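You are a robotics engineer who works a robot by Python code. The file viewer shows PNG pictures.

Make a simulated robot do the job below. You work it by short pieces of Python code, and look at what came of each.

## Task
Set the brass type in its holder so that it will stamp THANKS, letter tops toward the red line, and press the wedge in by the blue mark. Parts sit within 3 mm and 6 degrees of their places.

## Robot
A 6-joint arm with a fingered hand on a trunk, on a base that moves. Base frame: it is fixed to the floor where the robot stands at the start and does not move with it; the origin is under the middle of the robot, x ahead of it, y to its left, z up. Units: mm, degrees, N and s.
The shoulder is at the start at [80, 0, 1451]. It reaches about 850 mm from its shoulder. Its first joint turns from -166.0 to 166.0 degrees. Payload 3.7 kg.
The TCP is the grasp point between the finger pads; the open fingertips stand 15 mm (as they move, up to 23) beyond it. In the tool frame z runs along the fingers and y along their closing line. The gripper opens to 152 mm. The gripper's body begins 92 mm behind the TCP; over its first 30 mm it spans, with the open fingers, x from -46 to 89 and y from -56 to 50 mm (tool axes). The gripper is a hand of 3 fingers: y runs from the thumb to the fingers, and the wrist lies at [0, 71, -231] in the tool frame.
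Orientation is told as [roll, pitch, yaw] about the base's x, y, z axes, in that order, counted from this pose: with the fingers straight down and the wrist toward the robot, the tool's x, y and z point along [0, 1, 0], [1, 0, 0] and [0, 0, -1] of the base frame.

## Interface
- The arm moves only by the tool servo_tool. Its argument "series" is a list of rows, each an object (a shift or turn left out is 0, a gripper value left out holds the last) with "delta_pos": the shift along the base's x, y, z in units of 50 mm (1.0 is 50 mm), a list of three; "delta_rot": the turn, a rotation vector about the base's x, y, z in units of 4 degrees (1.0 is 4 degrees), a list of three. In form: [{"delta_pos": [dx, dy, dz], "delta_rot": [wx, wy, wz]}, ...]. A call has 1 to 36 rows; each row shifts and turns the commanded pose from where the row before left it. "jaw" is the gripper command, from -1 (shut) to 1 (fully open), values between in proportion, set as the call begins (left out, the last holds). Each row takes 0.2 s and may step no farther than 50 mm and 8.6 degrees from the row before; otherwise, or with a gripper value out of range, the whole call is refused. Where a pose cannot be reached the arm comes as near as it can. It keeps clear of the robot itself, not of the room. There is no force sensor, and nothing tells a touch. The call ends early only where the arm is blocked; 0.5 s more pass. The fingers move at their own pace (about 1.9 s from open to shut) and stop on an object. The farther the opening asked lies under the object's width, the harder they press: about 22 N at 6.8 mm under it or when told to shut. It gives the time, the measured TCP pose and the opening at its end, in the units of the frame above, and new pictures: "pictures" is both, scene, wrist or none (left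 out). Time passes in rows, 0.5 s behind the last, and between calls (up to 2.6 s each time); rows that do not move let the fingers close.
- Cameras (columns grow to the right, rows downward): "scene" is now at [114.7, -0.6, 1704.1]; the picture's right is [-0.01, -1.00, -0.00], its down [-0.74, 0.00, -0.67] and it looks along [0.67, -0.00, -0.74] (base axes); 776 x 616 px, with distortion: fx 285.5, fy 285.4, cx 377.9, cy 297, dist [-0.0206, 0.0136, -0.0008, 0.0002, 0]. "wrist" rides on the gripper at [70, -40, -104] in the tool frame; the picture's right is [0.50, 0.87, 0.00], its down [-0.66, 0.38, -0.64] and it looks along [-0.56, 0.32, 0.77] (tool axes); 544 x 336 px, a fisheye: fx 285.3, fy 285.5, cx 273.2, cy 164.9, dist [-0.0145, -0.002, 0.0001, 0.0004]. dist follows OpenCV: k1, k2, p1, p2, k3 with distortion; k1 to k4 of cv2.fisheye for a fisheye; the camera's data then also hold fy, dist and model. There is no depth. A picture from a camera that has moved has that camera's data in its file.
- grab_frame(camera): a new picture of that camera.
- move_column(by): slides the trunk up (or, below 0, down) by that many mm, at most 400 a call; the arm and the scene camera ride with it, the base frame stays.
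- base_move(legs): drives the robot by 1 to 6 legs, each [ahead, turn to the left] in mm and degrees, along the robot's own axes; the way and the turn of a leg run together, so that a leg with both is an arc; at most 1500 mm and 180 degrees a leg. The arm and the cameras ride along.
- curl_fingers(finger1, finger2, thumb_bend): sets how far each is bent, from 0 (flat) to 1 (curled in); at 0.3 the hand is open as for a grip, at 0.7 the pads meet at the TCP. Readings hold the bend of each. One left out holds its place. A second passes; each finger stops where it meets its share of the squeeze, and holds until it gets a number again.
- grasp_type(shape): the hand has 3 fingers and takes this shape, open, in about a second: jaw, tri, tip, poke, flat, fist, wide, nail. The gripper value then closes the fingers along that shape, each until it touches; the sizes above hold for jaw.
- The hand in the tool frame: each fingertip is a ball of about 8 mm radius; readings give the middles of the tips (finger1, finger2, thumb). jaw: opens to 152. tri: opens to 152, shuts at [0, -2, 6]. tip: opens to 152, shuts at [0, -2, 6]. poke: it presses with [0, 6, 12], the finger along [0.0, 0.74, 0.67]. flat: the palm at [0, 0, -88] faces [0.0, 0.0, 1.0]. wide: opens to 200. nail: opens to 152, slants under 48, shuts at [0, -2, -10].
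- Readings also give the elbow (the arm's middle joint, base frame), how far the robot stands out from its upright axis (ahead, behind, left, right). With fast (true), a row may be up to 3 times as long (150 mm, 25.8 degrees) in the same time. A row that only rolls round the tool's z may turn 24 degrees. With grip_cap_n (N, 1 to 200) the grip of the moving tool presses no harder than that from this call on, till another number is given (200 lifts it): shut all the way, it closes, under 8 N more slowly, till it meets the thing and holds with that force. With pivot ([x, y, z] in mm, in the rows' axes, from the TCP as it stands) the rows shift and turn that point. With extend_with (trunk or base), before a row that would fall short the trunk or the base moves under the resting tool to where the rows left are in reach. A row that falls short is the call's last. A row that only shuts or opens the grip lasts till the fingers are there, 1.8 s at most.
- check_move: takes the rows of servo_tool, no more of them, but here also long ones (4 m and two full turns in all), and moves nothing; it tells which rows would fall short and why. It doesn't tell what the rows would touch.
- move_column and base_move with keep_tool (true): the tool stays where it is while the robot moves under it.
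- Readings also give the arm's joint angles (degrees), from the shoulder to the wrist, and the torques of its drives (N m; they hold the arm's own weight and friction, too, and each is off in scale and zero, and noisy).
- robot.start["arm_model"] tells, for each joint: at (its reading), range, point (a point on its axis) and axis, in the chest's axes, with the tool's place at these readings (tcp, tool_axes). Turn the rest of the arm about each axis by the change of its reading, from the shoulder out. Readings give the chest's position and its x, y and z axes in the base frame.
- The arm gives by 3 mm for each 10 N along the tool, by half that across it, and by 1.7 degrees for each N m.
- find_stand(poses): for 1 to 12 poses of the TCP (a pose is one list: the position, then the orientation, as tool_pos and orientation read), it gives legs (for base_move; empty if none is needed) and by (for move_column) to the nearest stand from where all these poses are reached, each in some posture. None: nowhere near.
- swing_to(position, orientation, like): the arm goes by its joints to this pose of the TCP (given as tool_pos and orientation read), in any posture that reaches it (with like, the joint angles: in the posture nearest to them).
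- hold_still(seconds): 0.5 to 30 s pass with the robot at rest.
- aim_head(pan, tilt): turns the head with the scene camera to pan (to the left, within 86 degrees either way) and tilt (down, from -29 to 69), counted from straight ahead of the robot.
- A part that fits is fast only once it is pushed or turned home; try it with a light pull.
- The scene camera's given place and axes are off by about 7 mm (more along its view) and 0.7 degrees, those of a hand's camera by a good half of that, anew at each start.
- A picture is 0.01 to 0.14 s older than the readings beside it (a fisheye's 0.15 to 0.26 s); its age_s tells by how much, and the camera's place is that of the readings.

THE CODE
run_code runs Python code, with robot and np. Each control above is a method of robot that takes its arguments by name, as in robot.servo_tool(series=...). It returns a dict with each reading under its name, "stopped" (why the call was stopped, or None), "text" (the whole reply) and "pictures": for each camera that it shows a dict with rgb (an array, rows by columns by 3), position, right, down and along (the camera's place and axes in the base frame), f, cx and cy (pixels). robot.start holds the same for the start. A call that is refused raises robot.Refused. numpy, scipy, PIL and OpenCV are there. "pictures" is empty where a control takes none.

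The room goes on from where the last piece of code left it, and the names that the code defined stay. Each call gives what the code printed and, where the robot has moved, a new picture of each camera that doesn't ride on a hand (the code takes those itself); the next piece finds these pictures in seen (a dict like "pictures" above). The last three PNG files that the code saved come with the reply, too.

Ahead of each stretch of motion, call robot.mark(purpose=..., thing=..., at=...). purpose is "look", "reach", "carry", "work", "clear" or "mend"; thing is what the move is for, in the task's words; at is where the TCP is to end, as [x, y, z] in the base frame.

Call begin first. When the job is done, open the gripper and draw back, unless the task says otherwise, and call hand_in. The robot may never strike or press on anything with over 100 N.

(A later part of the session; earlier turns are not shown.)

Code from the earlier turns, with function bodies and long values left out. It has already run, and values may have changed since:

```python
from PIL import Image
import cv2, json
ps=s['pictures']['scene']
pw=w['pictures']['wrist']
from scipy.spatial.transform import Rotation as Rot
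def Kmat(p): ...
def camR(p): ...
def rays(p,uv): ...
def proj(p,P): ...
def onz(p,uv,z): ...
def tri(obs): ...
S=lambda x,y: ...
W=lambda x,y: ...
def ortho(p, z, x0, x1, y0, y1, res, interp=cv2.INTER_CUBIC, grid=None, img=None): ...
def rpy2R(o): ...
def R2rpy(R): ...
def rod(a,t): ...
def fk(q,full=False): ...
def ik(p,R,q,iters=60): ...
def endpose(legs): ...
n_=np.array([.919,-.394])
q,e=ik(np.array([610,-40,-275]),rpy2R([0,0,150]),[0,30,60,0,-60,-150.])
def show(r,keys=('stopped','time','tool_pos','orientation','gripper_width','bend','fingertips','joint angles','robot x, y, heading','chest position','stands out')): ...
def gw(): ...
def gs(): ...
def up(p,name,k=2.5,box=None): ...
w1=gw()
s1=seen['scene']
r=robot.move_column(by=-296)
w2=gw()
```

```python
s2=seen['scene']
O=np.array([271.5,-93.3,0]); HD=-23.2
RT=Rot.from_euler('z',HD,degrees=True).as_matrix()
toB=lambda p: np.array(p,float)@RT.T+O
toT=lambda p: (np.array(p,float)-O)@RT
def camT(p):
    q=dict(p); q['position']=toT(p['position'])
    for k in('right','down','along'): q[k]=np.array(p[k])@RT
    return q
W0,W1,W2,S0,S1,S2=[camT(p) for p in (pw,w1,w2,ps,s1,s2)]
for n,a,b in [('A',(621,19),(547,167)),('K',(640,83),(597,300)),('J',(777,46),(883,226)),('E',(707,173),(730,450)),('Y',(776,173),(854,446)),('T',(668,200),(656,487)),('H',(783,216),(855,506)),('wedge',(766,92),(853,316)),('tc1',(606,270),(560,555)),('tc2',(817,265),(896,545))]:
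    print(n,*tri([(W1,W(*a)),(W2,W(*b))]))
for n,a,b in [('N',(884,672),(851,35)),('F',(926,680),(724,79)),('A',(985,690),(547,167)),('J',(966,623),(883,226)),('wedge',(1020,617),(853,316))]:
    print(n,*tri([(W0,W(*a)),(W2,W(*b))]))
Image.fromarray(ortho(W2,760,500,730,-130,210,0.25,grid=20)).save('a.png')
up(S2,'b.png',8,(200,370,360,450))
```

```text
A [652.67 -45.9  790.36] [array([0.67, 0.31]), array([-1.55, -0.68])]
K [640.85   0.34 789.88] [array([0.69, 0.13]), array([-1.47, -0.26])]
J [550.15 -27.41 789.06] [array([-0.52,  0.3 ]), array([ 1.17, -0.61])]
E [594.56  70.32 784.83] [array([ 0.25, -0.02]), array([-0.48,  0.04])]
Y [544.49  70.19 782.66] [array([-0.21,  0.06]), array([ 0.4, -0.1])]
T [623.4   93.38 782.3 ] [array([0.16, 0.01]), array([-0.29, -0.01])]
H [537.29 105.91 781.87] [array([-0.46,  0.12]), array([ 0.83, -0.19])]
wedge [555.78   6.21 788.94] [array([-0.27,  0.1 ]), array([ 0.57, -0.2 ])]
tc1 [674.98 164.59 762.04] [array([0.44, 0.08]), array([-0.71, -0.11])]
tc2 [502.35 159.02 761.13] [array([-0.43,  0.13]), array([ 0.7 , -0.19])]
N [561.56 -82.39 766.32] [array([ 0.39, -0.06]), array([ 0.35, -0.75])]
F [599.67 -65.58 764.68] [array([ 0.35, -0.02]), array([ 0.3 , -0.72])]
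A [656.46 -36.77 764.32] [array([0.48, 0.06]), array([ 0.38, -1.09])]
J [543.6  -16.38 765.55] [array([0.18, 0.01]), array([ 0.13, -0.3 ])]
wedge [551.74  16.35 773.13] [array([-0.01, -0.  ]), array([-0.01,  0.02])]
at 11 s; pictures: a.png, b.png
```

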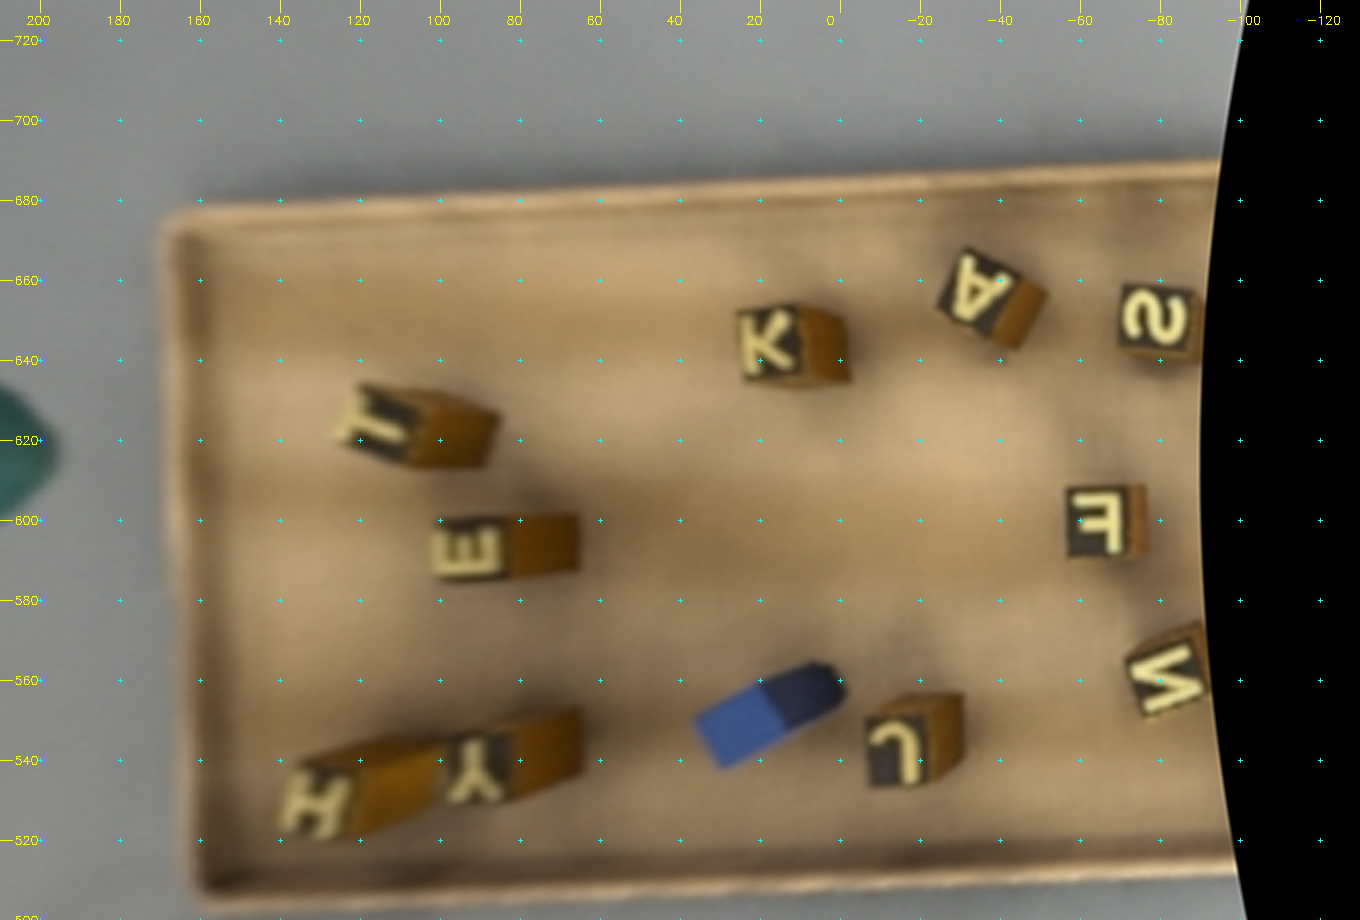

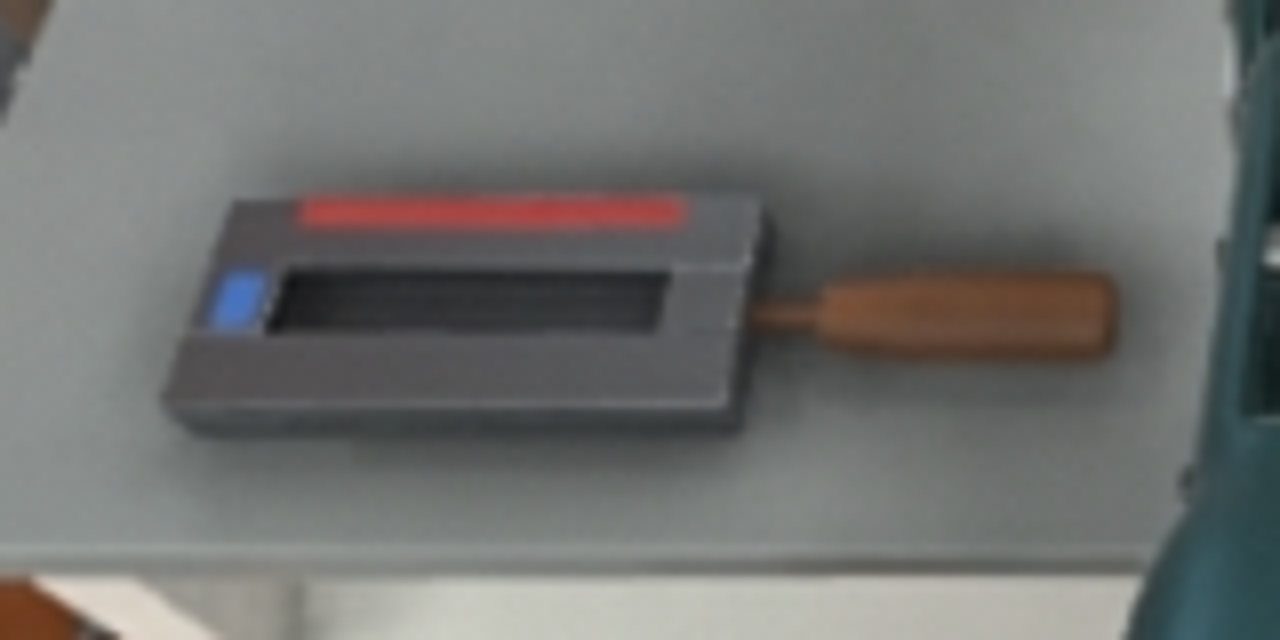

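```python
def toolpose(r): return toT(r['tool_pos']), RT.T@rpy2R(r['orientation'])
r2=r
p_,R_=toolpose(r2); print(p_,R2rpy(R_))
print('cam in tool',(W2['position']-p_)@R_, R_.T@camR(W2))
def ballpts(c,cam,rad=8,n=40):
    d=c-cam['position']; L=np.linalg.norm(d); d=d/L; a=np.cross(d,[0.3,0.2,1]); a/=np.linalg.norm(a); b=np.cross(d,a)
    t=np.linspace(0,2*np.pi,n); rr=rad*np.sqrt(1-(rad/L)**2)
    return c-d*rad*rad/L+rr*(np.outer(np.cos(t),a)+np.outer(np.sin(t),b))
def draw(im,cam,P,k,col=(255,0,0),box=(0,0),closed=False):
    uv=(proj(cam,P)-box[:2]+.5)*k-.5
    cv2.polylines(im,[np.round(uv*16).astype(np.int32)],closed,col,1,cv2.LINE_AA,4)
def big(cam,k,box=None):
    im=cam['rgb'] if box is None else cam['rgb'][box[1]:box[3],box[0]:box[2]]
    return cv2.resize(np.ascontiguousarray(im),None,fx=k,fy=k,interpolation=cv2.INTER_CUBIC)
ims=[]
for t in r2['fingertips']:
    c=p_+R_@np.array(t); u=proj(W2,c)[0].round().astype(int); box=(u[0]-35,u[1]-35,u[0]+35,u[1]+35)
    im=big(W2,6,box); draw(im,W2,ballpts(c,W2),6,box=np.array(box)); ims.append(im)
Image.fromarray(np.hstack(ims)).save('a.png')
up(W2,'b.png',7,(190,0,390,140))
```

```text
[610.29 -35.88 881.  ] [  0.    0.1 150.1]
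cam in tool [  68.78  -41.82 -103.63] [[ 0.5  -0.66 -0.56]
 [ 0.87  0.38  0.32]
 [-0.   -0.64  0.76]]
at 11 s; pictures: a.png, b.png
```

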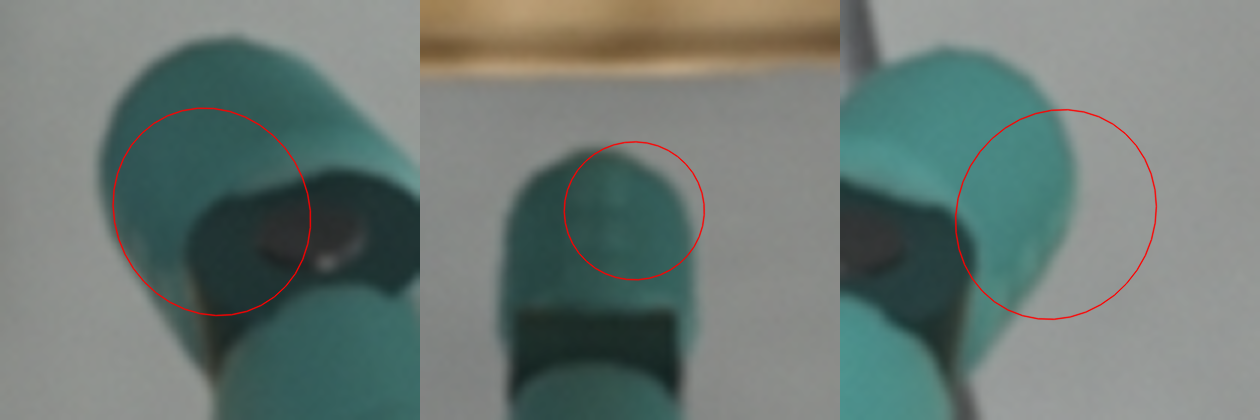

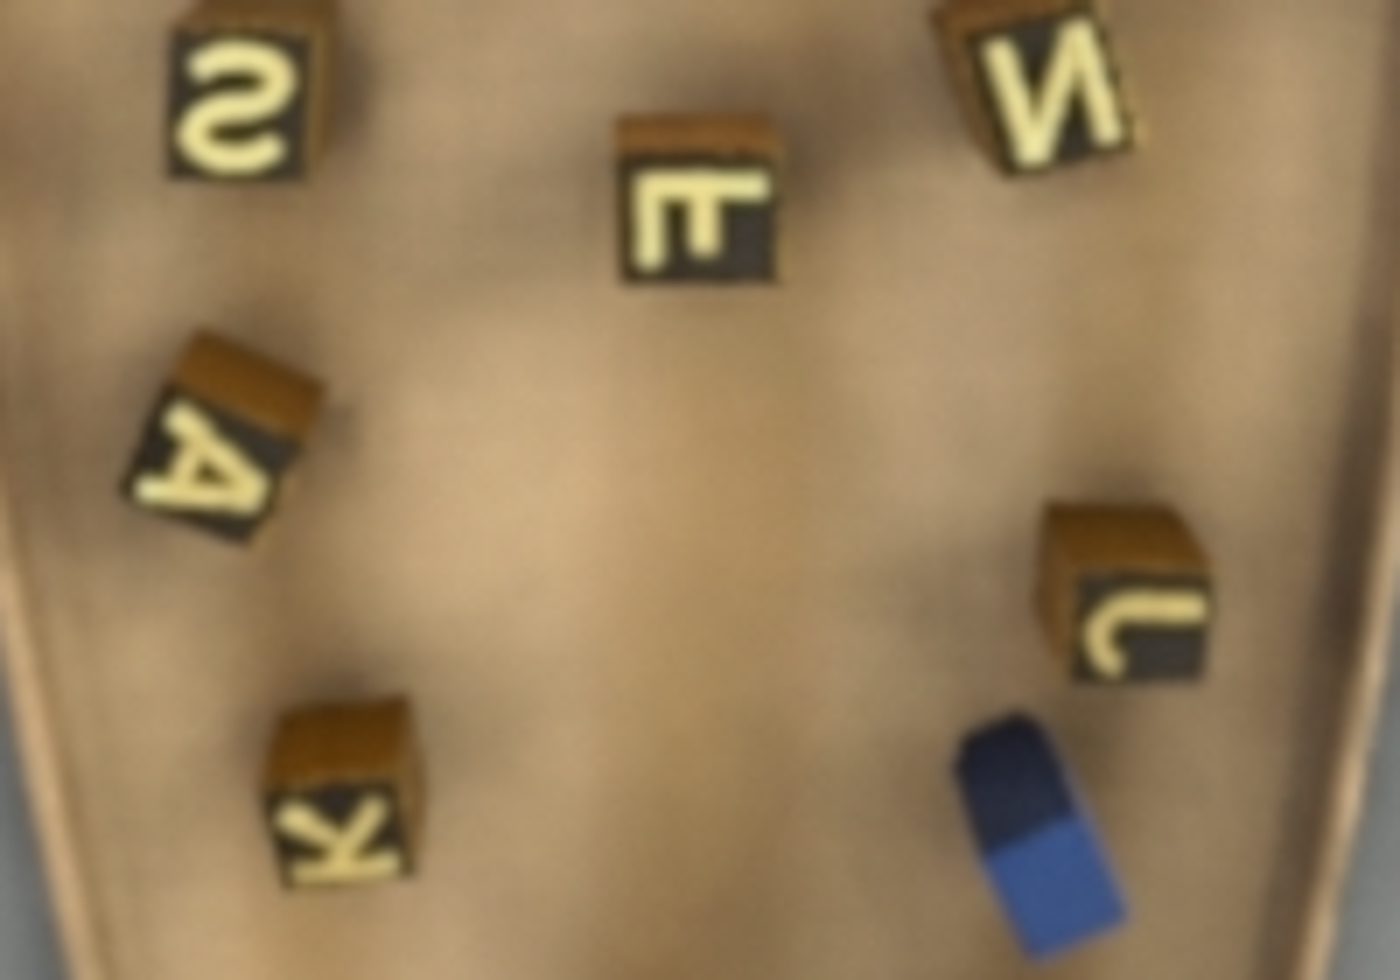

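```python
r=robot.hold_still(seconds=0.5); show(r)
Wx=camT(gw()); p_,R_=toolpose(r)
print(p_,R2rpy(R_),Wx['position'],W2['position'])
print('cam in tool',(Wx['position']-p_)@R_); np.set_printoptions(precision=4); print(R_.T@camR(Wx)); 
pp,RR=toolpose(robot.start); print((W0['position']-pp)@RR); print(RR.T@camR(W0)); np.set_printoptions(precision=2)
def yawrange(u,v,z,zc,sgn=-1):
    out=[];q=np.array([0,30,60,0,-60,sgn*165.]); az=np.degrees(np.arctan2(v,u-80)); q[0]=-az
    for rel in range(175,-180,-5):
        y=az-sgn*rel
        qq,e=ik(np.array([u,v,z-zc]),rpy2R([0,0,y]),q,40)
        if e<0.5: out.append(round(y)); q=qq
        elif out: break
    return (out[0],out[-1]) if out else None
for zc in (1155,1200,1240,1300,1350,1400):
    print(zc,{n:yawrange(u,v,760,zc) for n,(u,v) in dict(T=(624,112),H=(529,127),A=(657,-36),N=(560,-82),K=(644,15),S=(650,-79),W=(552,16),hR=(365,240),hL=(365,330)).items()})
```

```text
{'stopped': None, 'time': 11.4, 'tool_pos': [819.9, -367.2, 879.9], 'orientation': [0.1, 0.0, 126.9], 'gripper_width': 152.0, 'bend': [0.3, 0.3, 0.3], 'fingertips': [[72.7, 42.9, 6.2], [-73.1, 41.9, 6.1], [-0.9, -83.9, 6.2]], 'joint angles': [0.2, 45.3, 0.0, 92.6, -19.0, -101.2, -160.1], 'robot x, y, heading': [271.5, -92.7, -23.2], 'chest position': [271.5, -93.3, 1155.5], 'stands out': [696.0, 268.0, 304.0, 304.0]}
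[611.95 -35.71 879.9 ] [  0.1   0.  150.1] [ 611.73 -116.43  984.8 ] [ 612.1  -116.27  984.7 ]
cam in tool [  70.26  -40.04 -104.78]
[[ 0.5011 -0.6606 -0.5591]
 [ 0.8654  0.3845  0.3213]
 [ 0.0027 -0.6448  0.7643]]
[  69.6     -40.4828 -104.7295]
[[ 0.4992 -0.6632 -0.5577]
 [ 0.8665  0.3803  0.3234]
 [-0.0024 -0.6446  0.7645]]
1155 {'T': (182, 82), 'H': (186, 111), 'A': (166, 86), 'N': (160, 80), 'K': (172, 82), 'S': (162, 82), 'W': (172, 97), 'hR': (210, 155), 'hL': (219, 154)}
1200 {'T': (182, 97), 'H': (186, 101), 'A': (166, 96), 'N': (160, 65), 'K': (172, 92), 'S': (162, 92), 'W': (172, 82), 'hR': (210, 140), 'hL': (219, 139)}
1240 {'T': (182, 107), 'H': (186, 86), 'A': (166, 111), 'N': (160, 45), 'K': (172, 107), 'S': (162, 107), 'W': (172, 67), 'hR': (210, 130), 'hL': (219, 129)}
1300 {'T': (182, 137), 'H': (186, 56), 'A': (171, 141), 'N': (160, 55), 'K': (177, 132), 'S': (167, 137), 'W': (172, 52), 'hR': (210, 115), 'hL': (219, 99)}
1350 {'T': (187, 172), 'H': (191, 91), 'A': None, 'N': (165, 85), 'K': None, 'S': None, 'W': (177, 82), 'hR': (210, 90), 'hL': (219, 94)}
1400 {'T': None, 'H': (191, 126), 'A': None, 'N': (165, 120), 'K': None, 'S': None, 'W': (177, 117), 'hR': (215, -135), 'hL': (224, 134)}
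at 11 s; pictures: scene
```

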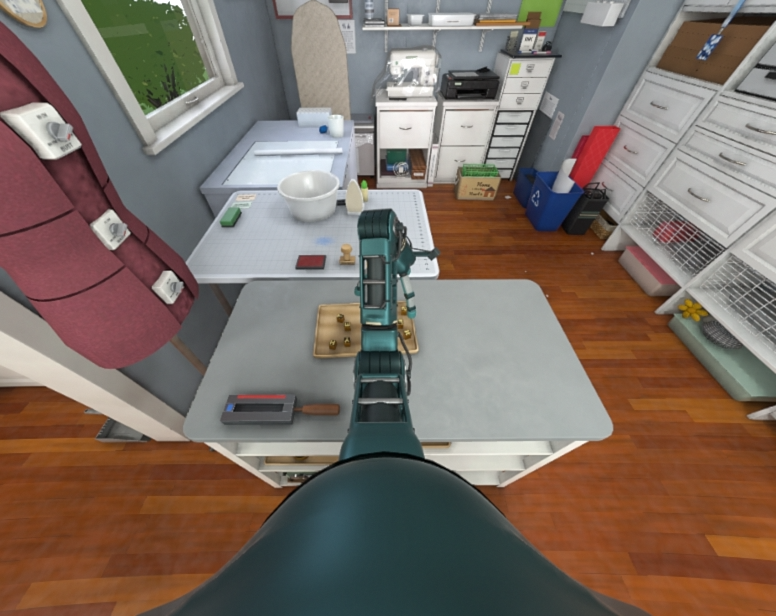

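```python
from scipy.spatial.transform import Slerp
last=r
def Rt(yaw,tilt=None):
    R=rpy2R([0,0,yaw])
    return R if tilt is None else Rot.from_rotvec(np.radians(tilt)).as_matrix()@R
def mkrows(wps,start=None,vmax=40,wmax=8,ease=True,smooth=0):
    """wps: list of (pos,R) in the table frame; returns rows + the poses"""
    p0,R0_=start if start is not None else toolpose(last)
    P=[np.array(p0,float)]+[np.array(w[0],float) for w in wps]; Rs=[R0_]+[w[1] for w in wps]
    d=[max(np.linalg.norm(P[i+1]-P[i])/(wps[i][2] if len(wps[i])>2 else vmax),np.degrees(Rot.from_matrix(Rs[i+1]@Rs[i].T).magnitude())/wmax,1e-3) for i in range(len(wps))]
    s=np.r_[0,np.cumsum(d)]; L=s[-1]
    n=max(1,int(np.ceil(L+(1 if ease and L>1.5 else 0))))
    v=np.ones(n)
    if ease and n>2: v[0]=v[-1]=0.5
    ss=np.r_[0,np.cumsum(v)]/v.sum()*L; ss[-1]=L
    sl=Slerp(s,Rot.from_matrix(np.array(Rs))); P=np.array(P)
    pp=np.c_[[np.interp(ss,s,P[:,k]) for k in range(3)]].T; RR=sl(np.clip(ss,0,L)).as_matrix()
    rows=[{'delta_pos':(RT@(pp[i+1]-pp[i])/50).tolist(),'delta_rot':(RT@np.degrees(Rot.from_matrix(RR[i+1]@RR[i].T).as_rotvec())/4).tolist()} for i in range(n)]
    return rows,pp,RR
def chk(wps,**k):
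    rows,pp,RR=mkrows(wps,**k); print(len(rows),'rows:',robot.check_move(series=rows)['text'])
def go(wps,cap=None,**k):
    global last
    rows,pp,RR=mkrows(wps,**k)
    for i in range(0,len(rows),36):
        kw={} if cap is None else {'grip_cap_n':cap}
        last=robot.servo_tool(series=rows[i:i+36],**kw)
        if last['stopped']: print('STOPPED',last['stopped']); break
    p,R=toolpose(last); print('t',last['time'],'at',p,R2rpy(R),'err',p-pp[-1],np.degrees(Rot.from_matrix(R@RR[-1].T).as_rotvec()),'q',last['joint angles'])
    return last
views={}
def snap(name,n=3):
    ps_=[gw() for _ in range(n)]
    c=camT(ps_[-1]); c['rgb']=np.mean([p['rgb'] for p in ps_],axis=0).round().astype(np.uint8)
    c['tool']=toolpose(last); c['tips']=np.array(last['fingertips']); views[name]=c; return c
snap('v0')
wp=[([615,75,835],Rt(160))]
chk(wp)
robot.mark(purpose='reach',thing='type T',at=toB([615,75,835]).tolist())
go(wp)
V=snap('v1'); up(V,'a.png')
print((V['position']-V['tool'][0])@V['tool'][1])
```

```text
4 rows: every row is in reach
fingertips at the last pose, as now bent (base frame): [[785.0, -290.0, 829.0], [885.0, -184.0, 829.0], [927.0, -323.0, 829.0]]
t 12.7 at [614.37  73.14 832.6 ] [ -0.2   0.2 159.9] err [-0.63 -1.86 -2.4 ] [ 0.12 -0.26 -0.1 ] q [-11.7, 41.5, 0.0, 88.3, -19.9, -93.9, -155.8]
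[  69.9   -39.1  -105.51]
at 13 s; pictures: scene, a.png
```

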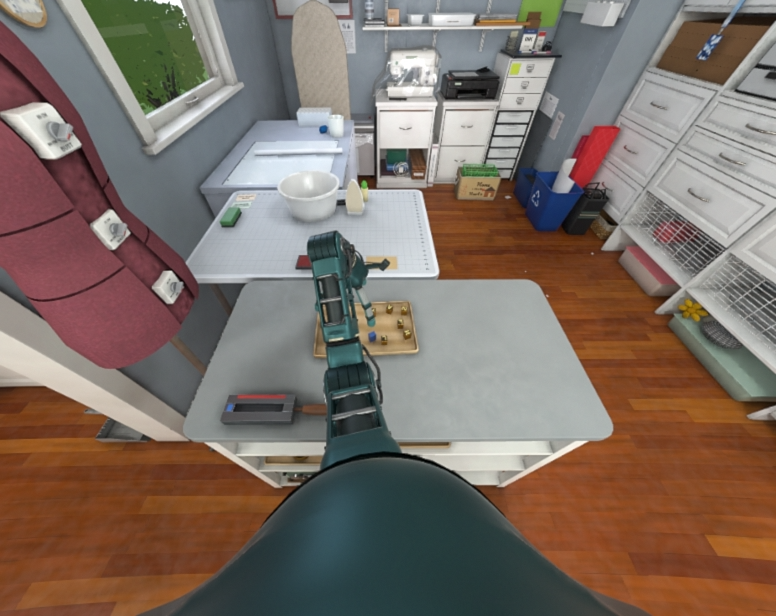

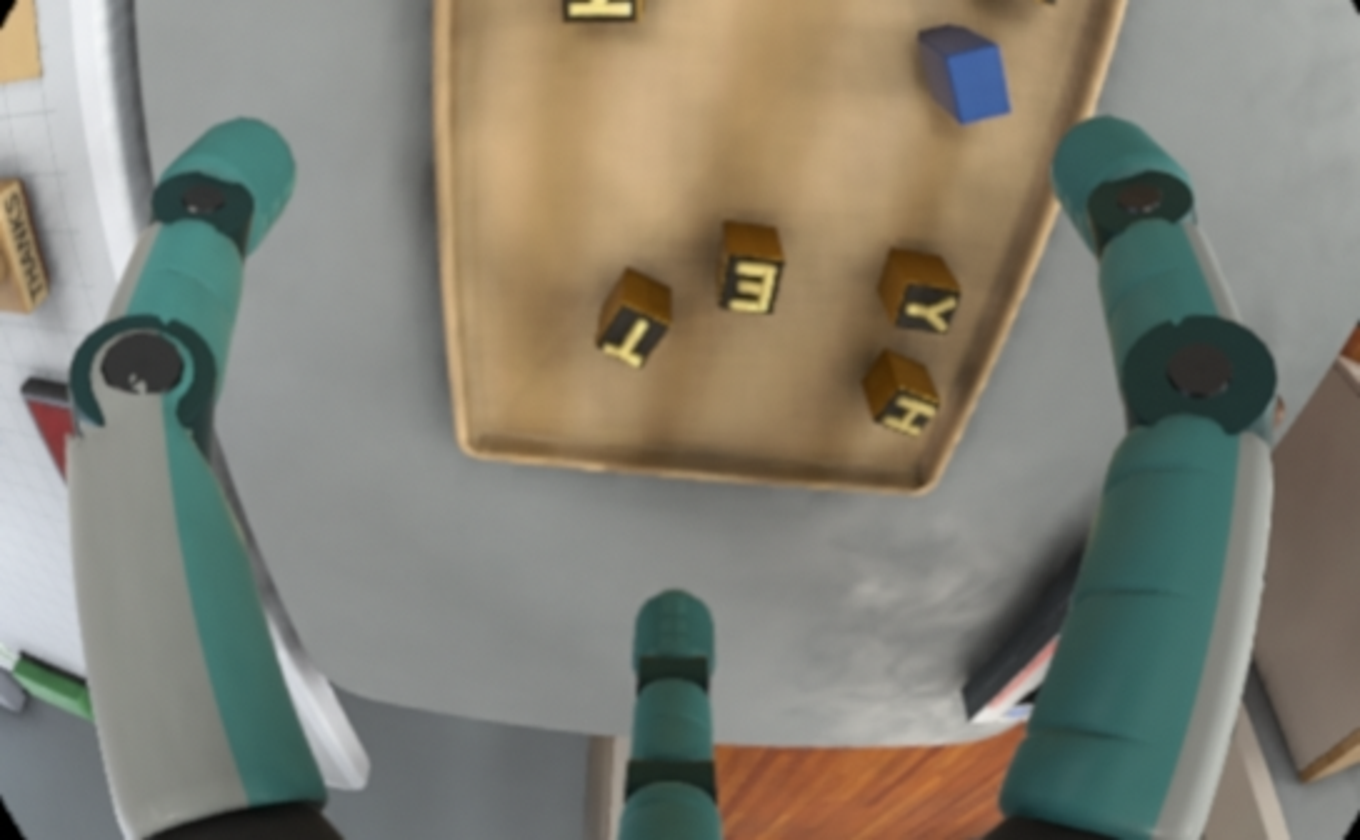

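```python
V=snap('v1'); print(V['position'],(V['position']-V['tool'][0])@V['tool'][1])
def curl(**k):
    global last
    last=robot.curl_fingers(**k); p,R=toolpose(last)
    print('t',last['time'],last['stopped'],'bend',last['bend'],'tips',last['fingertips'],'w',last['gripper_width'],'at',p,R2rpy(R))
curl(finger1=0.59,finger2=0.59,thumb_bend=0.1)
V=snap('v1b'); up(V,'a.png'); print(V['position'],(V['position']-V['tool'][0])@V['tool'][1])
a=ortho(views['v0'],765,510,660,0,150,0.22,grid=20); b=ortho(views['v1'],765,510,660,0,150,0.22,grid=20)
Image.fromarray(np.hstack([a,b])).save('b.png')
```

```text
[626.59  -6.16 938.  ] [  69.9   -39.1  -105.51]
t 13.9 None bend [0.53, 0.53, 0.31] tips [[32.6, 18.8, 9.8], [-33.2, 19.7, 10.5], [-0.6, -108.5, -8.4]] w 117.7 at [614.45  72.96 832.6 ] [ -0.3   0.2 159.9]
[626.58  -6.38 937.8 ] [  69.78  -39.03 -105.43]
at 14 s; pictures: scene, a.png, b.png
```

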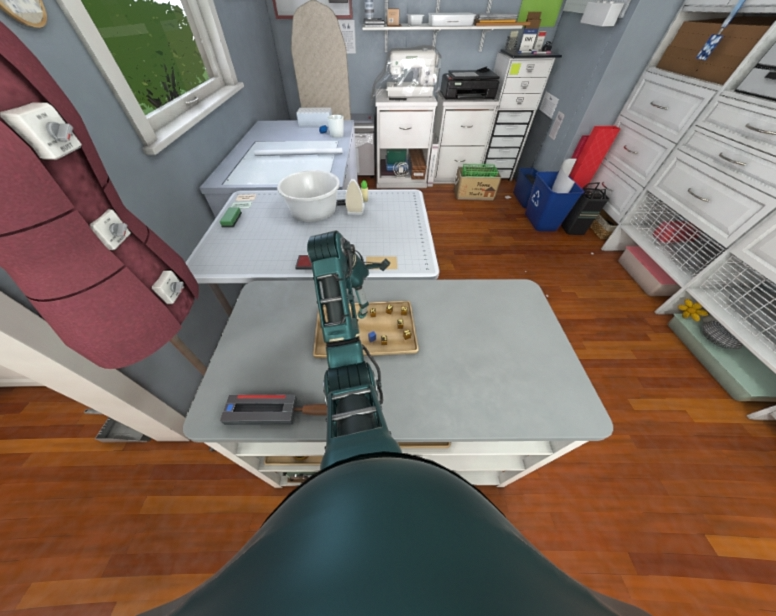

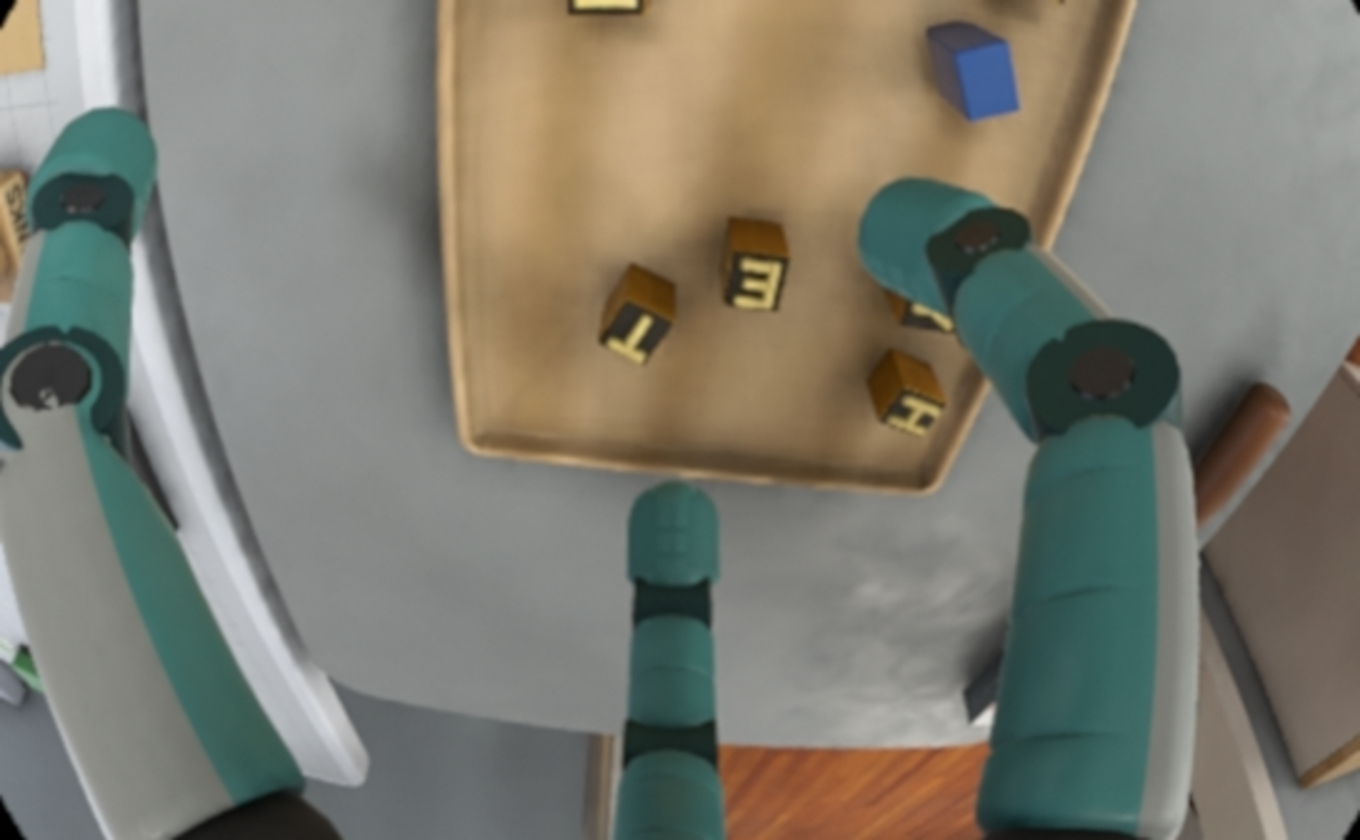

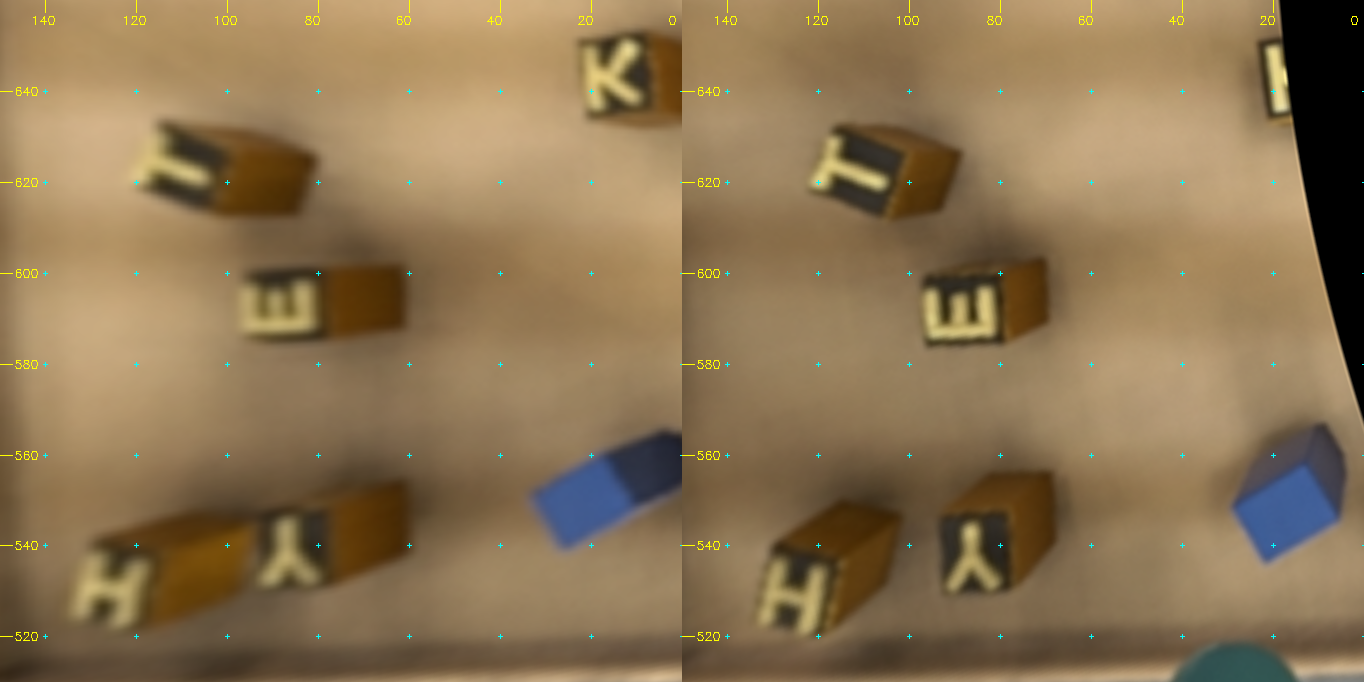

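```python
def hold(s=0.5):
    global last
    last=robot.hold_still(seconds=s); p,R=toolpose(last)
    print('t',last['time'],'bend',last['bend'],'tips',last['fingertips'],'at',p,R2rpy(R))
hold()
V=snap('v1c'); print(V['position'],(V['position']-V['tool'][0])@V['tool'][1])
im=big(V,2.5)
for t in V['tips']: draw(im,V,ballpts(V['tool'][0]+V['tool'][1]@t,V),2.5,box=np.zeros(2))
Image.fromarray(im).save('a.png')
a=ortho(views['v0'],765,510,660,0,150,0.22,grid=20); b=ortho(views['v1c'],765,510,660,0,150,0.22,grid=20)
Image.fromarray(np.hstack([a,b])).save('b.png')
```

```text
t 14.4 bend [0.59, 0.59, 0.28] tips [[25.7, 15.2, 6.3], [-26.7, 15.4, 6.3], [0.6, -111.4, -8.3]] at [614.45  72.96 832.6 ] [ -0.3   0.2 159.9]
[626.58  -6.38 937.8 ] [  69.78  -39.03 -105.43]
at 14 s; pictures: scene, a.png, b.png
```

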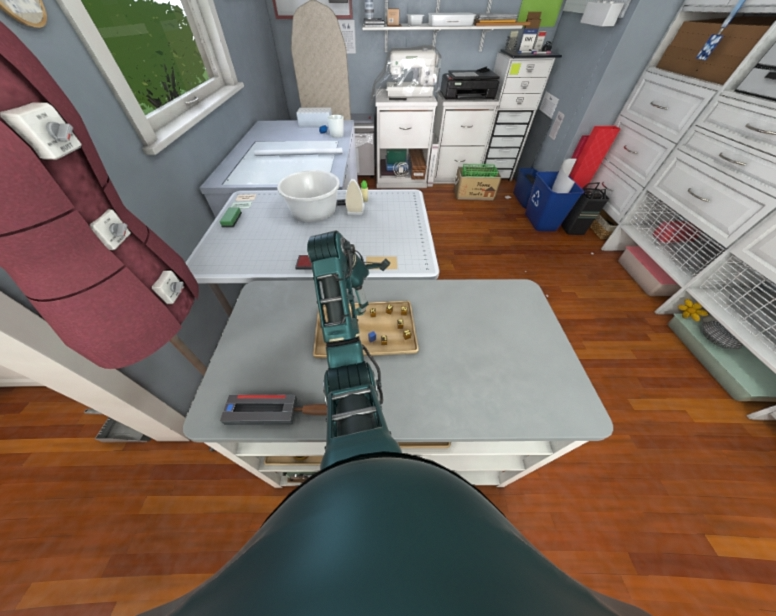

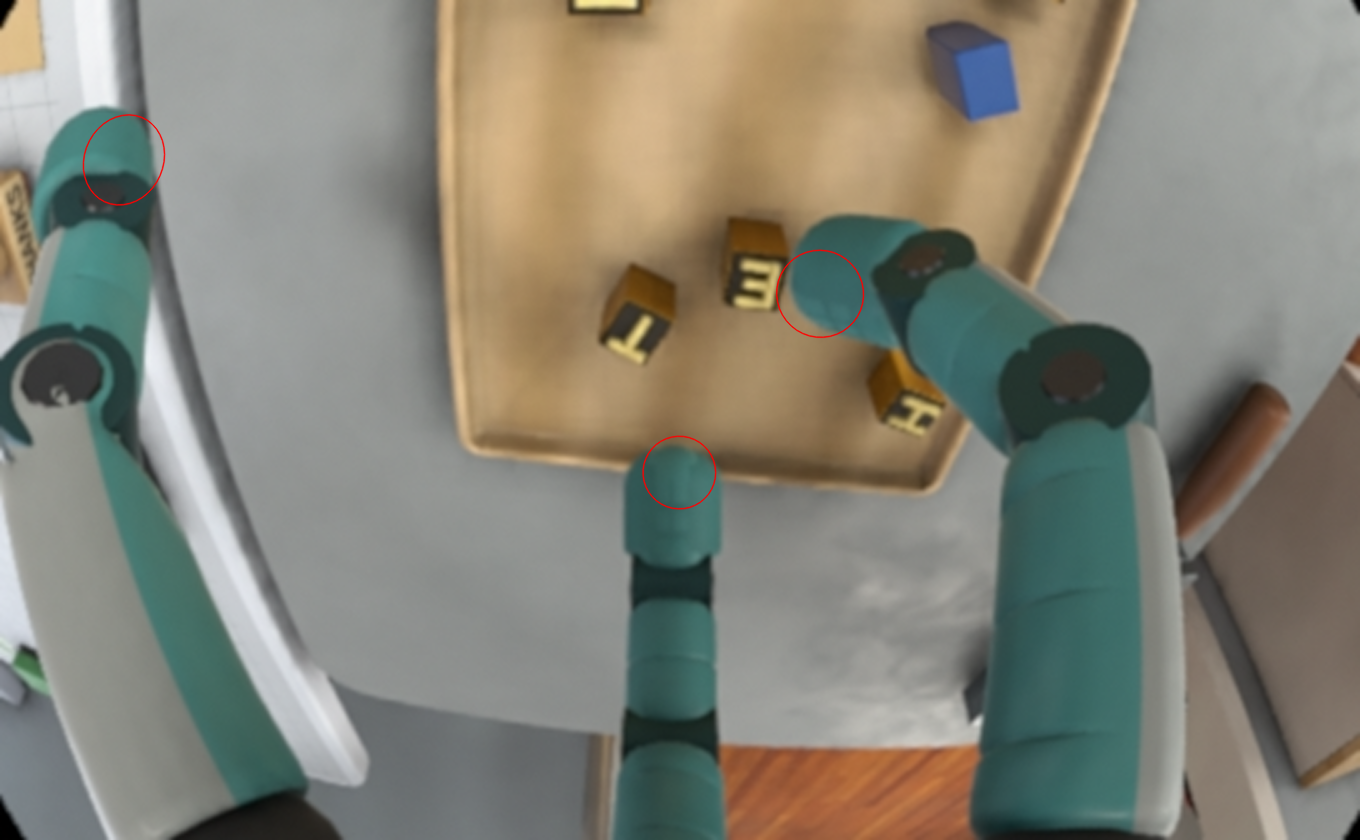

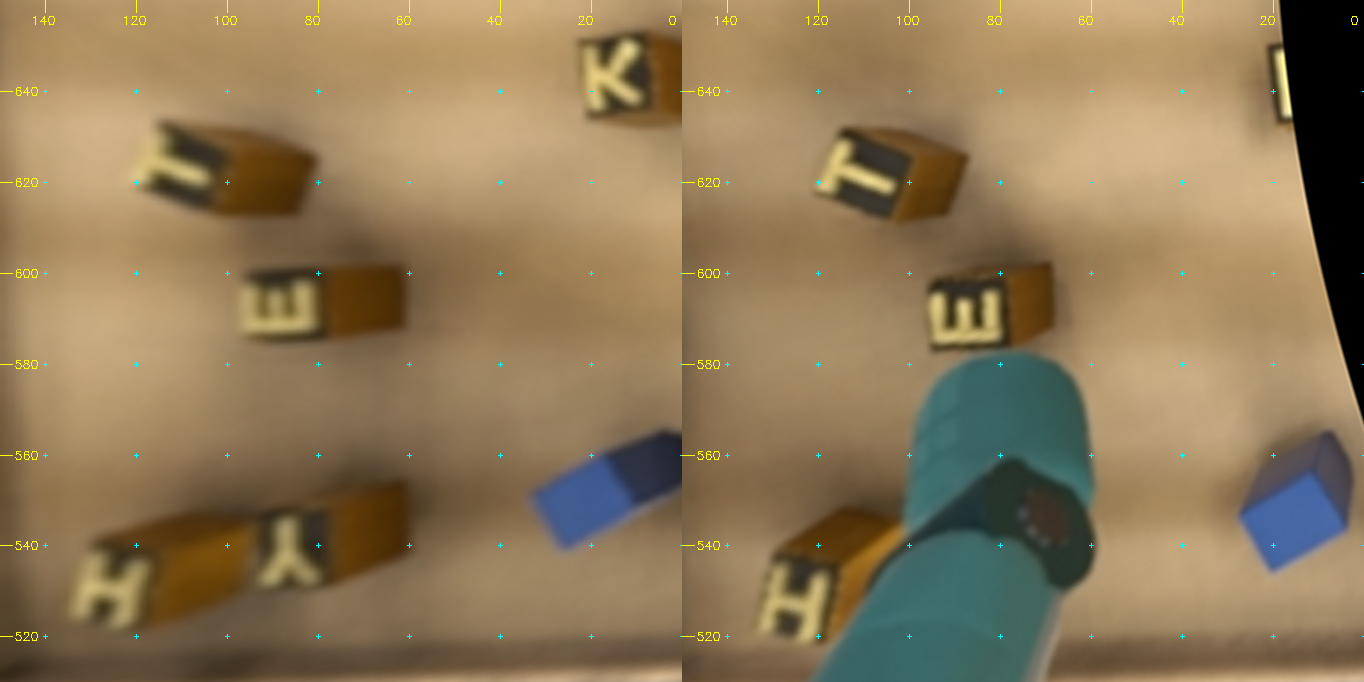

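```python
def gridbig(cam,box,k,step=5):
    im=big(cam,k,box).copy()
    for x in range((box[0]+step-1)//step*step,box[2],step):
        c=int(round((x-box[0]+.5)*k-.5)); cv2.line(im,(c,0),(c,6),(255,0,0),1)
        if x%(2*step)==0: cv2.putText(im,str(x),(c-12,18),0,0.38,(255,0,0),1)
    for y in range((box[1]+step-1)//step*step,box[3],step):
        c=int(round((y-box[1]+.5)*k-.5)); cv2.line(im,(0,c),(6,c),(255,0,0),1)
        if y%(2*step)==0: cv2.putText(im,str(y),(8,c+4),0,0.38,(255,0,0),1)
    return im
def teal(cam):
    f=cam['rgb'].astype(float); return (f[...,1]+f[...,2]-2*f[...,0])/(f.sum(2)+30)
A=[gridbig(views['v0'],b,7) for b in [(58,38,128,108),(235,225,305,295),(412,38,482,108)]]
B=[gridbig(views['v1c'],b,7) for b in [(0,35,70,105),(235,165,305,235),(305,75,375,145)]]
Image.fromarray(np.vstack([np.hstack(A),np.hstack(B)])).save('a.png')
Image.fromarray(np.vstack([ortho(S2,757,310,420,130,380,0.2,grid=10),ortho(W1,770,310,420,130,380,0.2,grid=10)])).save('b.png')
```

```text
at 14 s; pictures: a.png, b.png
```

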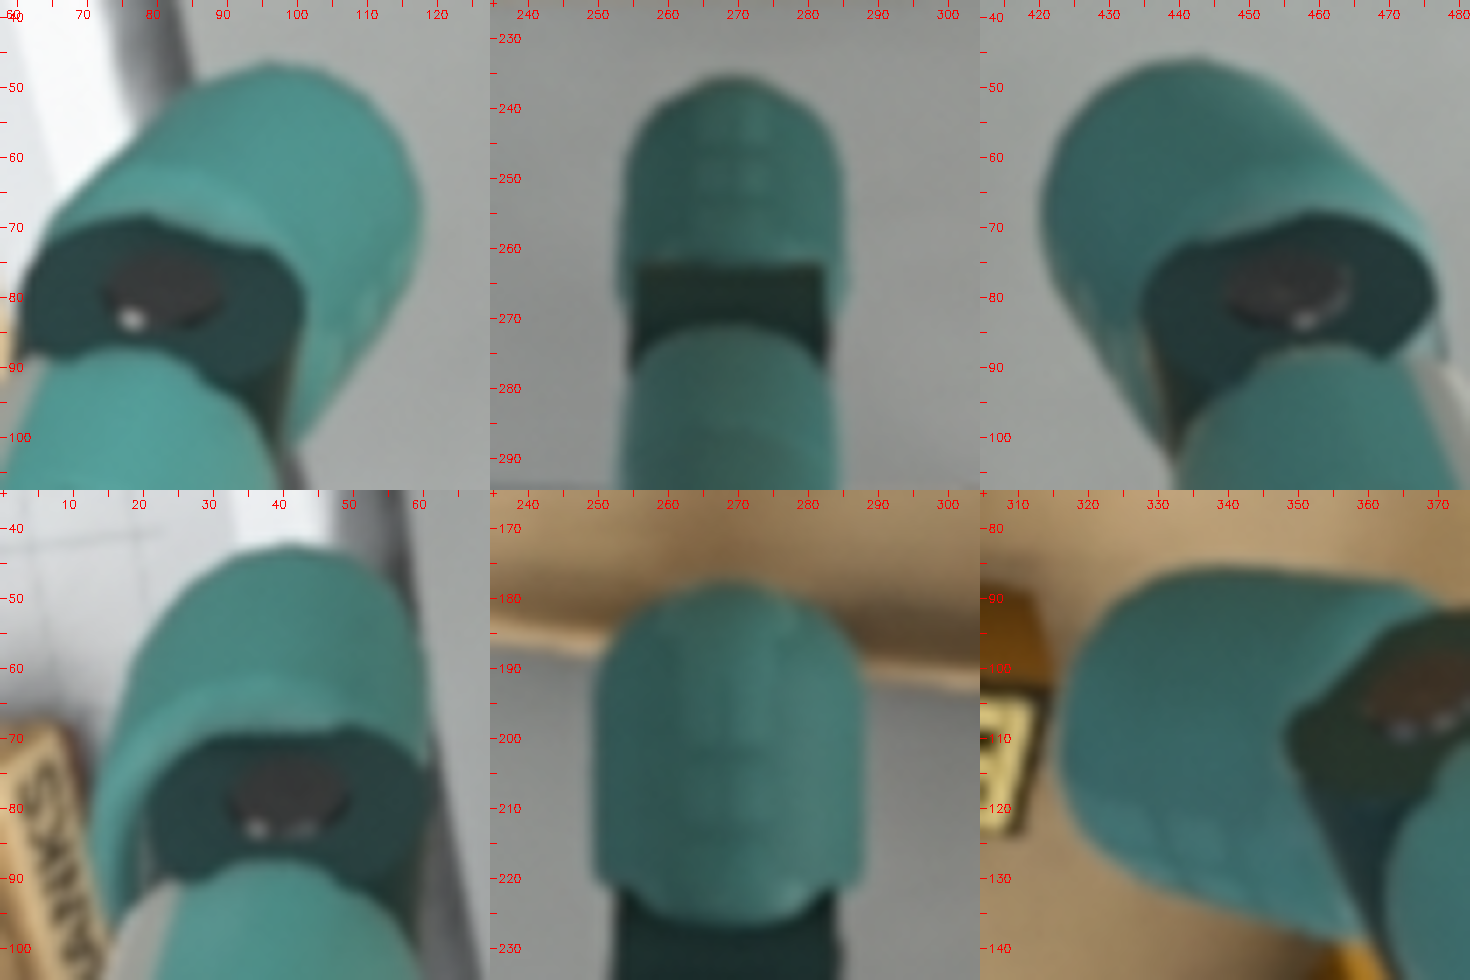

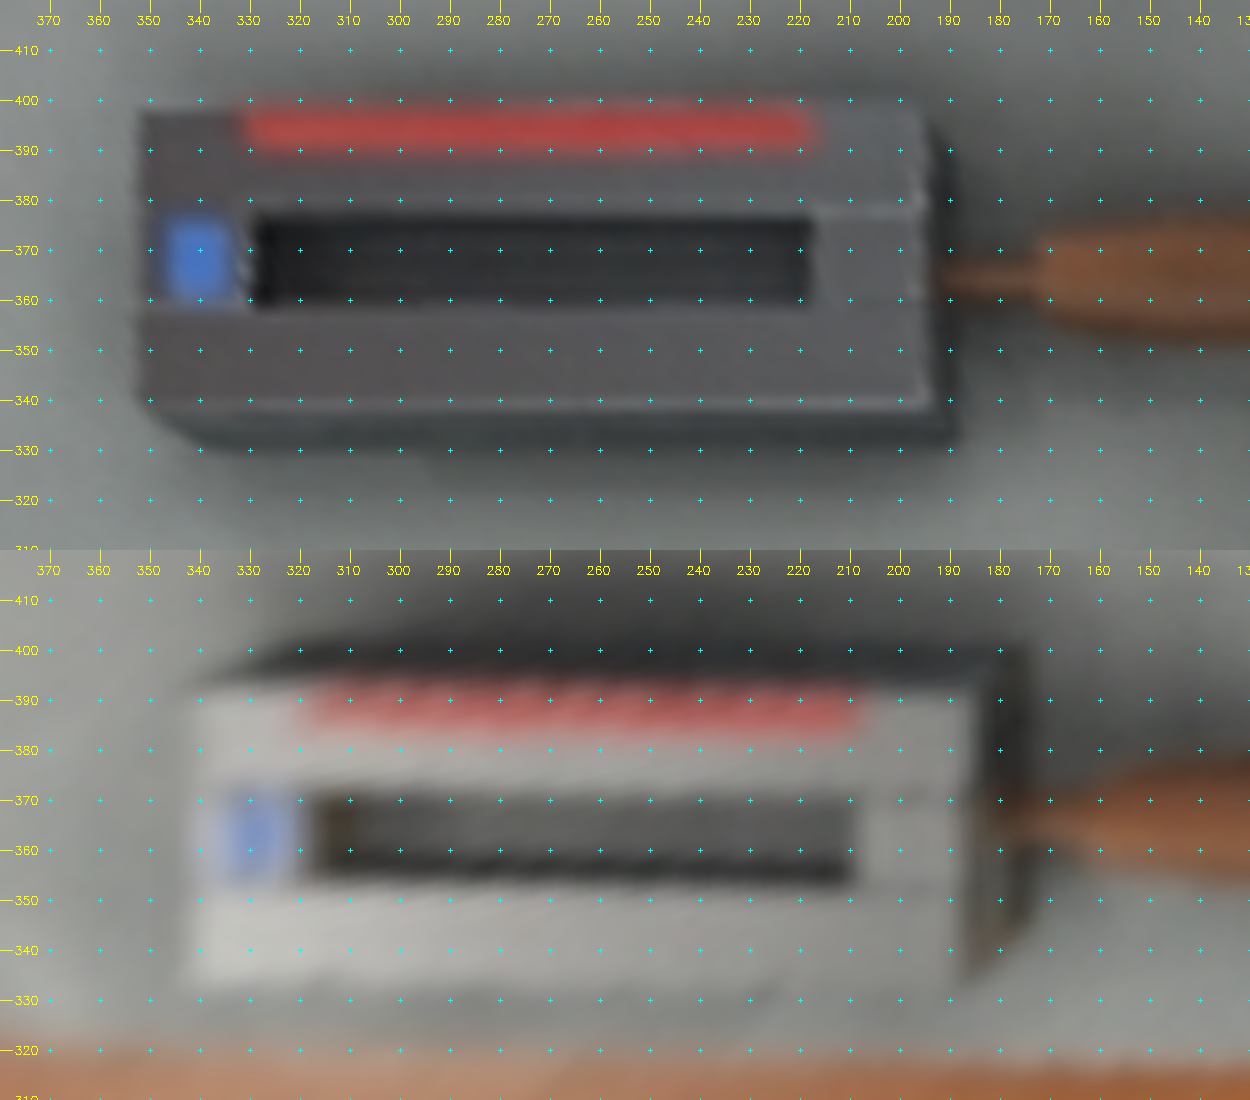

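```python
from scipy.ndimage import map_coordinates, gaussian_filter
from scipy.optimize import least_squares
def samp(img,uv):
    uv=np.asarray(uv,float)
    if img.ndim==2: return map_coordinates(img,[uv[...,1],uv[...,0]],order=1,mode='nearest')
    return np.stack([map_coordinates(img[...,c],[uv[...,1],uv[...,0]],order=1,mode='nearest') for c in range(3)],-1)
def sil(cam,c,angs,r0,r1):
    f=cam['rgb'].astype(float); out=[]
    for a in np.radians(angs):
        rr=np.arange(r0,r1,0.1); uv=np.array(c)+np.outer(rr,[np.cos(a),np.sin(a)])
        col=samp(f,uv)[:,0]; g=gaussian_filter(np.gradient(col),6); out.append(uv[np.argmax(g)])
    return np.array(out)
def camrays(cam,uv): return rays(cam,uv)@camR(cam)
fobs=[]
for nm,i,c,angs,r in [('v0',2,(97,67),np.arange(-130,35,8),20),('v0',1,(269,250),np.arange(-180,1,8),15),('v0',0,(441,67),np.arange(150,315,8),20),('v1c',1,(268.5,196),np.arange(-180,1,8),19),('v1c',0,(339,108),np.arange(110,270,8),23)]:
    cam=views[nm]; pts=sil(cam,c,angs,r-4,r+4); d=camrays(cam,pts)
    def res(x):
        n=np.array([x[0],x[1],1]); n=n/np.linalg.norm(n); return np.arccos(d@n)-x[2]
    d0=camrays(cam,[c])[0]; s=least_squares(res,[d0[0]/d0[2],d0[1]/d0[2],r/285],loss='soft_l1',f_scale=0.002)
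    n=np.array([s.x[0],s.x[1],1]); n/=np.linalg.norm(n); L=np.linalg.norm(cam['tips'][i]-[70,-40,-104.7])
    fobs.append((nm,i,n,s.x[2],d,cam['tips'][i]))
    Rc=cam['tool'][1].T@camR(cam)
    print(nm,i,'radius',np.sin(s.x[2])*L,'rms px',np.std(s.fun)*285,'centre in tool',np.array([70,-40.2,-104.7])+Rc@n*L,cam['tips'][i])
def lettercen(cam,u,v,z,half=13):
    res=0.2; f=cam['rgb'].astype(np.float32)
    im=ortho(cam,z,u-half,u+half,v-half,v+half,res,img=f,interp=cv2.INTER_LINEAR)
    g=im[...,1]-0.25*im[...,2]
    yel=(im[...,1]/np.maximum(im[...,0],1)>0.86)&(im[...,2]/np.maximum(im[...,1],1)<0.8)&(im[...,1]>0.62*im[...,1].max())
    n,lab,st,cen=cv2.connectedComponentsWithStats(yel.astype(np.uint8)); k=1+np.argmax(st[1:,4]); cc=cen[k]
    P=np.array([u+half-cc[1]*res,v+half-cc[0]*res,z]); return P,proj(cam,P)[0],im,lab==k
init=dict(T=(623,110),E=(593,87),Y=(539,85),H=(529,124),K=(643,14),A=(657,-36),J=(543,-15),F=(599,-65),S=(650,-79),N=(561,-82))
tiles=[]
for nm in('v0','v1c'):
    row=[]
    for L,(u,v) in init.items():
        try:
            P,uv,im,m=lettercen(views[nm],u,v,765); im[m]=im[m]*0.5+[127,0,0]; print(nm,L,P,uv)
        except Exception as e: im=np.zeros((130,130,3))
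        row.append(np.clip(im,0,255).astype(np.uint8)[:130,:130])
    tiles.append(np.hstack(row))
Image.fromarray(np.vstack(tiles)).save('a.png')
```

```text
v0 2 radius 10.873338559097522 rms px 0.2319884171202514 centre in tool [ -0.85 -92.02   2.76] [ -0.9 -83.9   6.2]
v0 1 radius 10.739052016996986 rms px 0.1751947169187005 centre in tool [-76.45  41.13   2.08] [-73.1  41.9   6.1]
v0 0 radius 11.216171282289574 rms px 0.09747152624262975 centre in tool [76.78 44.31  4.8 ] [72.7 42.9  6.2]
v1c 1 radius 10.84529823620749 rms px 0.9819349479990584 centre in tool [-30.04  14.59   3.61] [-26.7  15.4   6.3]
v1c 0 radius 11.196827519689956 rms px 0.900180919347885 centre in tool [31.91 16.95  7.61] [25.7 15.2  6.3]
v0 T [624.09 114.82 765.  ] [261.89 196.68]
v0 E [591.58  89.46 765.  ] [292.08 180.21]
v0 Y [537.14  87.05 765.  ] [342.61 178.45]
v0 H [530.05 126.21 765.  ] [342.82 203.01]
v0 K [643.38  16.09 765.  ] [238.1  120.29]
v0 A [656.46 -35.87 765.  ] [218.59  66.8 ]
v0 J [544.29 -17.73 765.  ] [352.02  88.21]
v0 F [600.87 -67.08 765.  ] [287.79  28.95]
v0 S [649.85 -79.46 765.  ] [223.17  14.87]
v0 N [561.17 -82.41 765.  ] [340.27  12.84]
v1c T [622.29 113.72 765.  ] [252.13 137.  ]
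v1c E [589.42  88.15 765.  ] [303.62 114.14]
v1c H [527.1  125.77 765.  ] [365.61 166.32]
v1c K [641.64  17.72 765.  ] [241.86   1.04]
at 14 s; pictures: a.png
```

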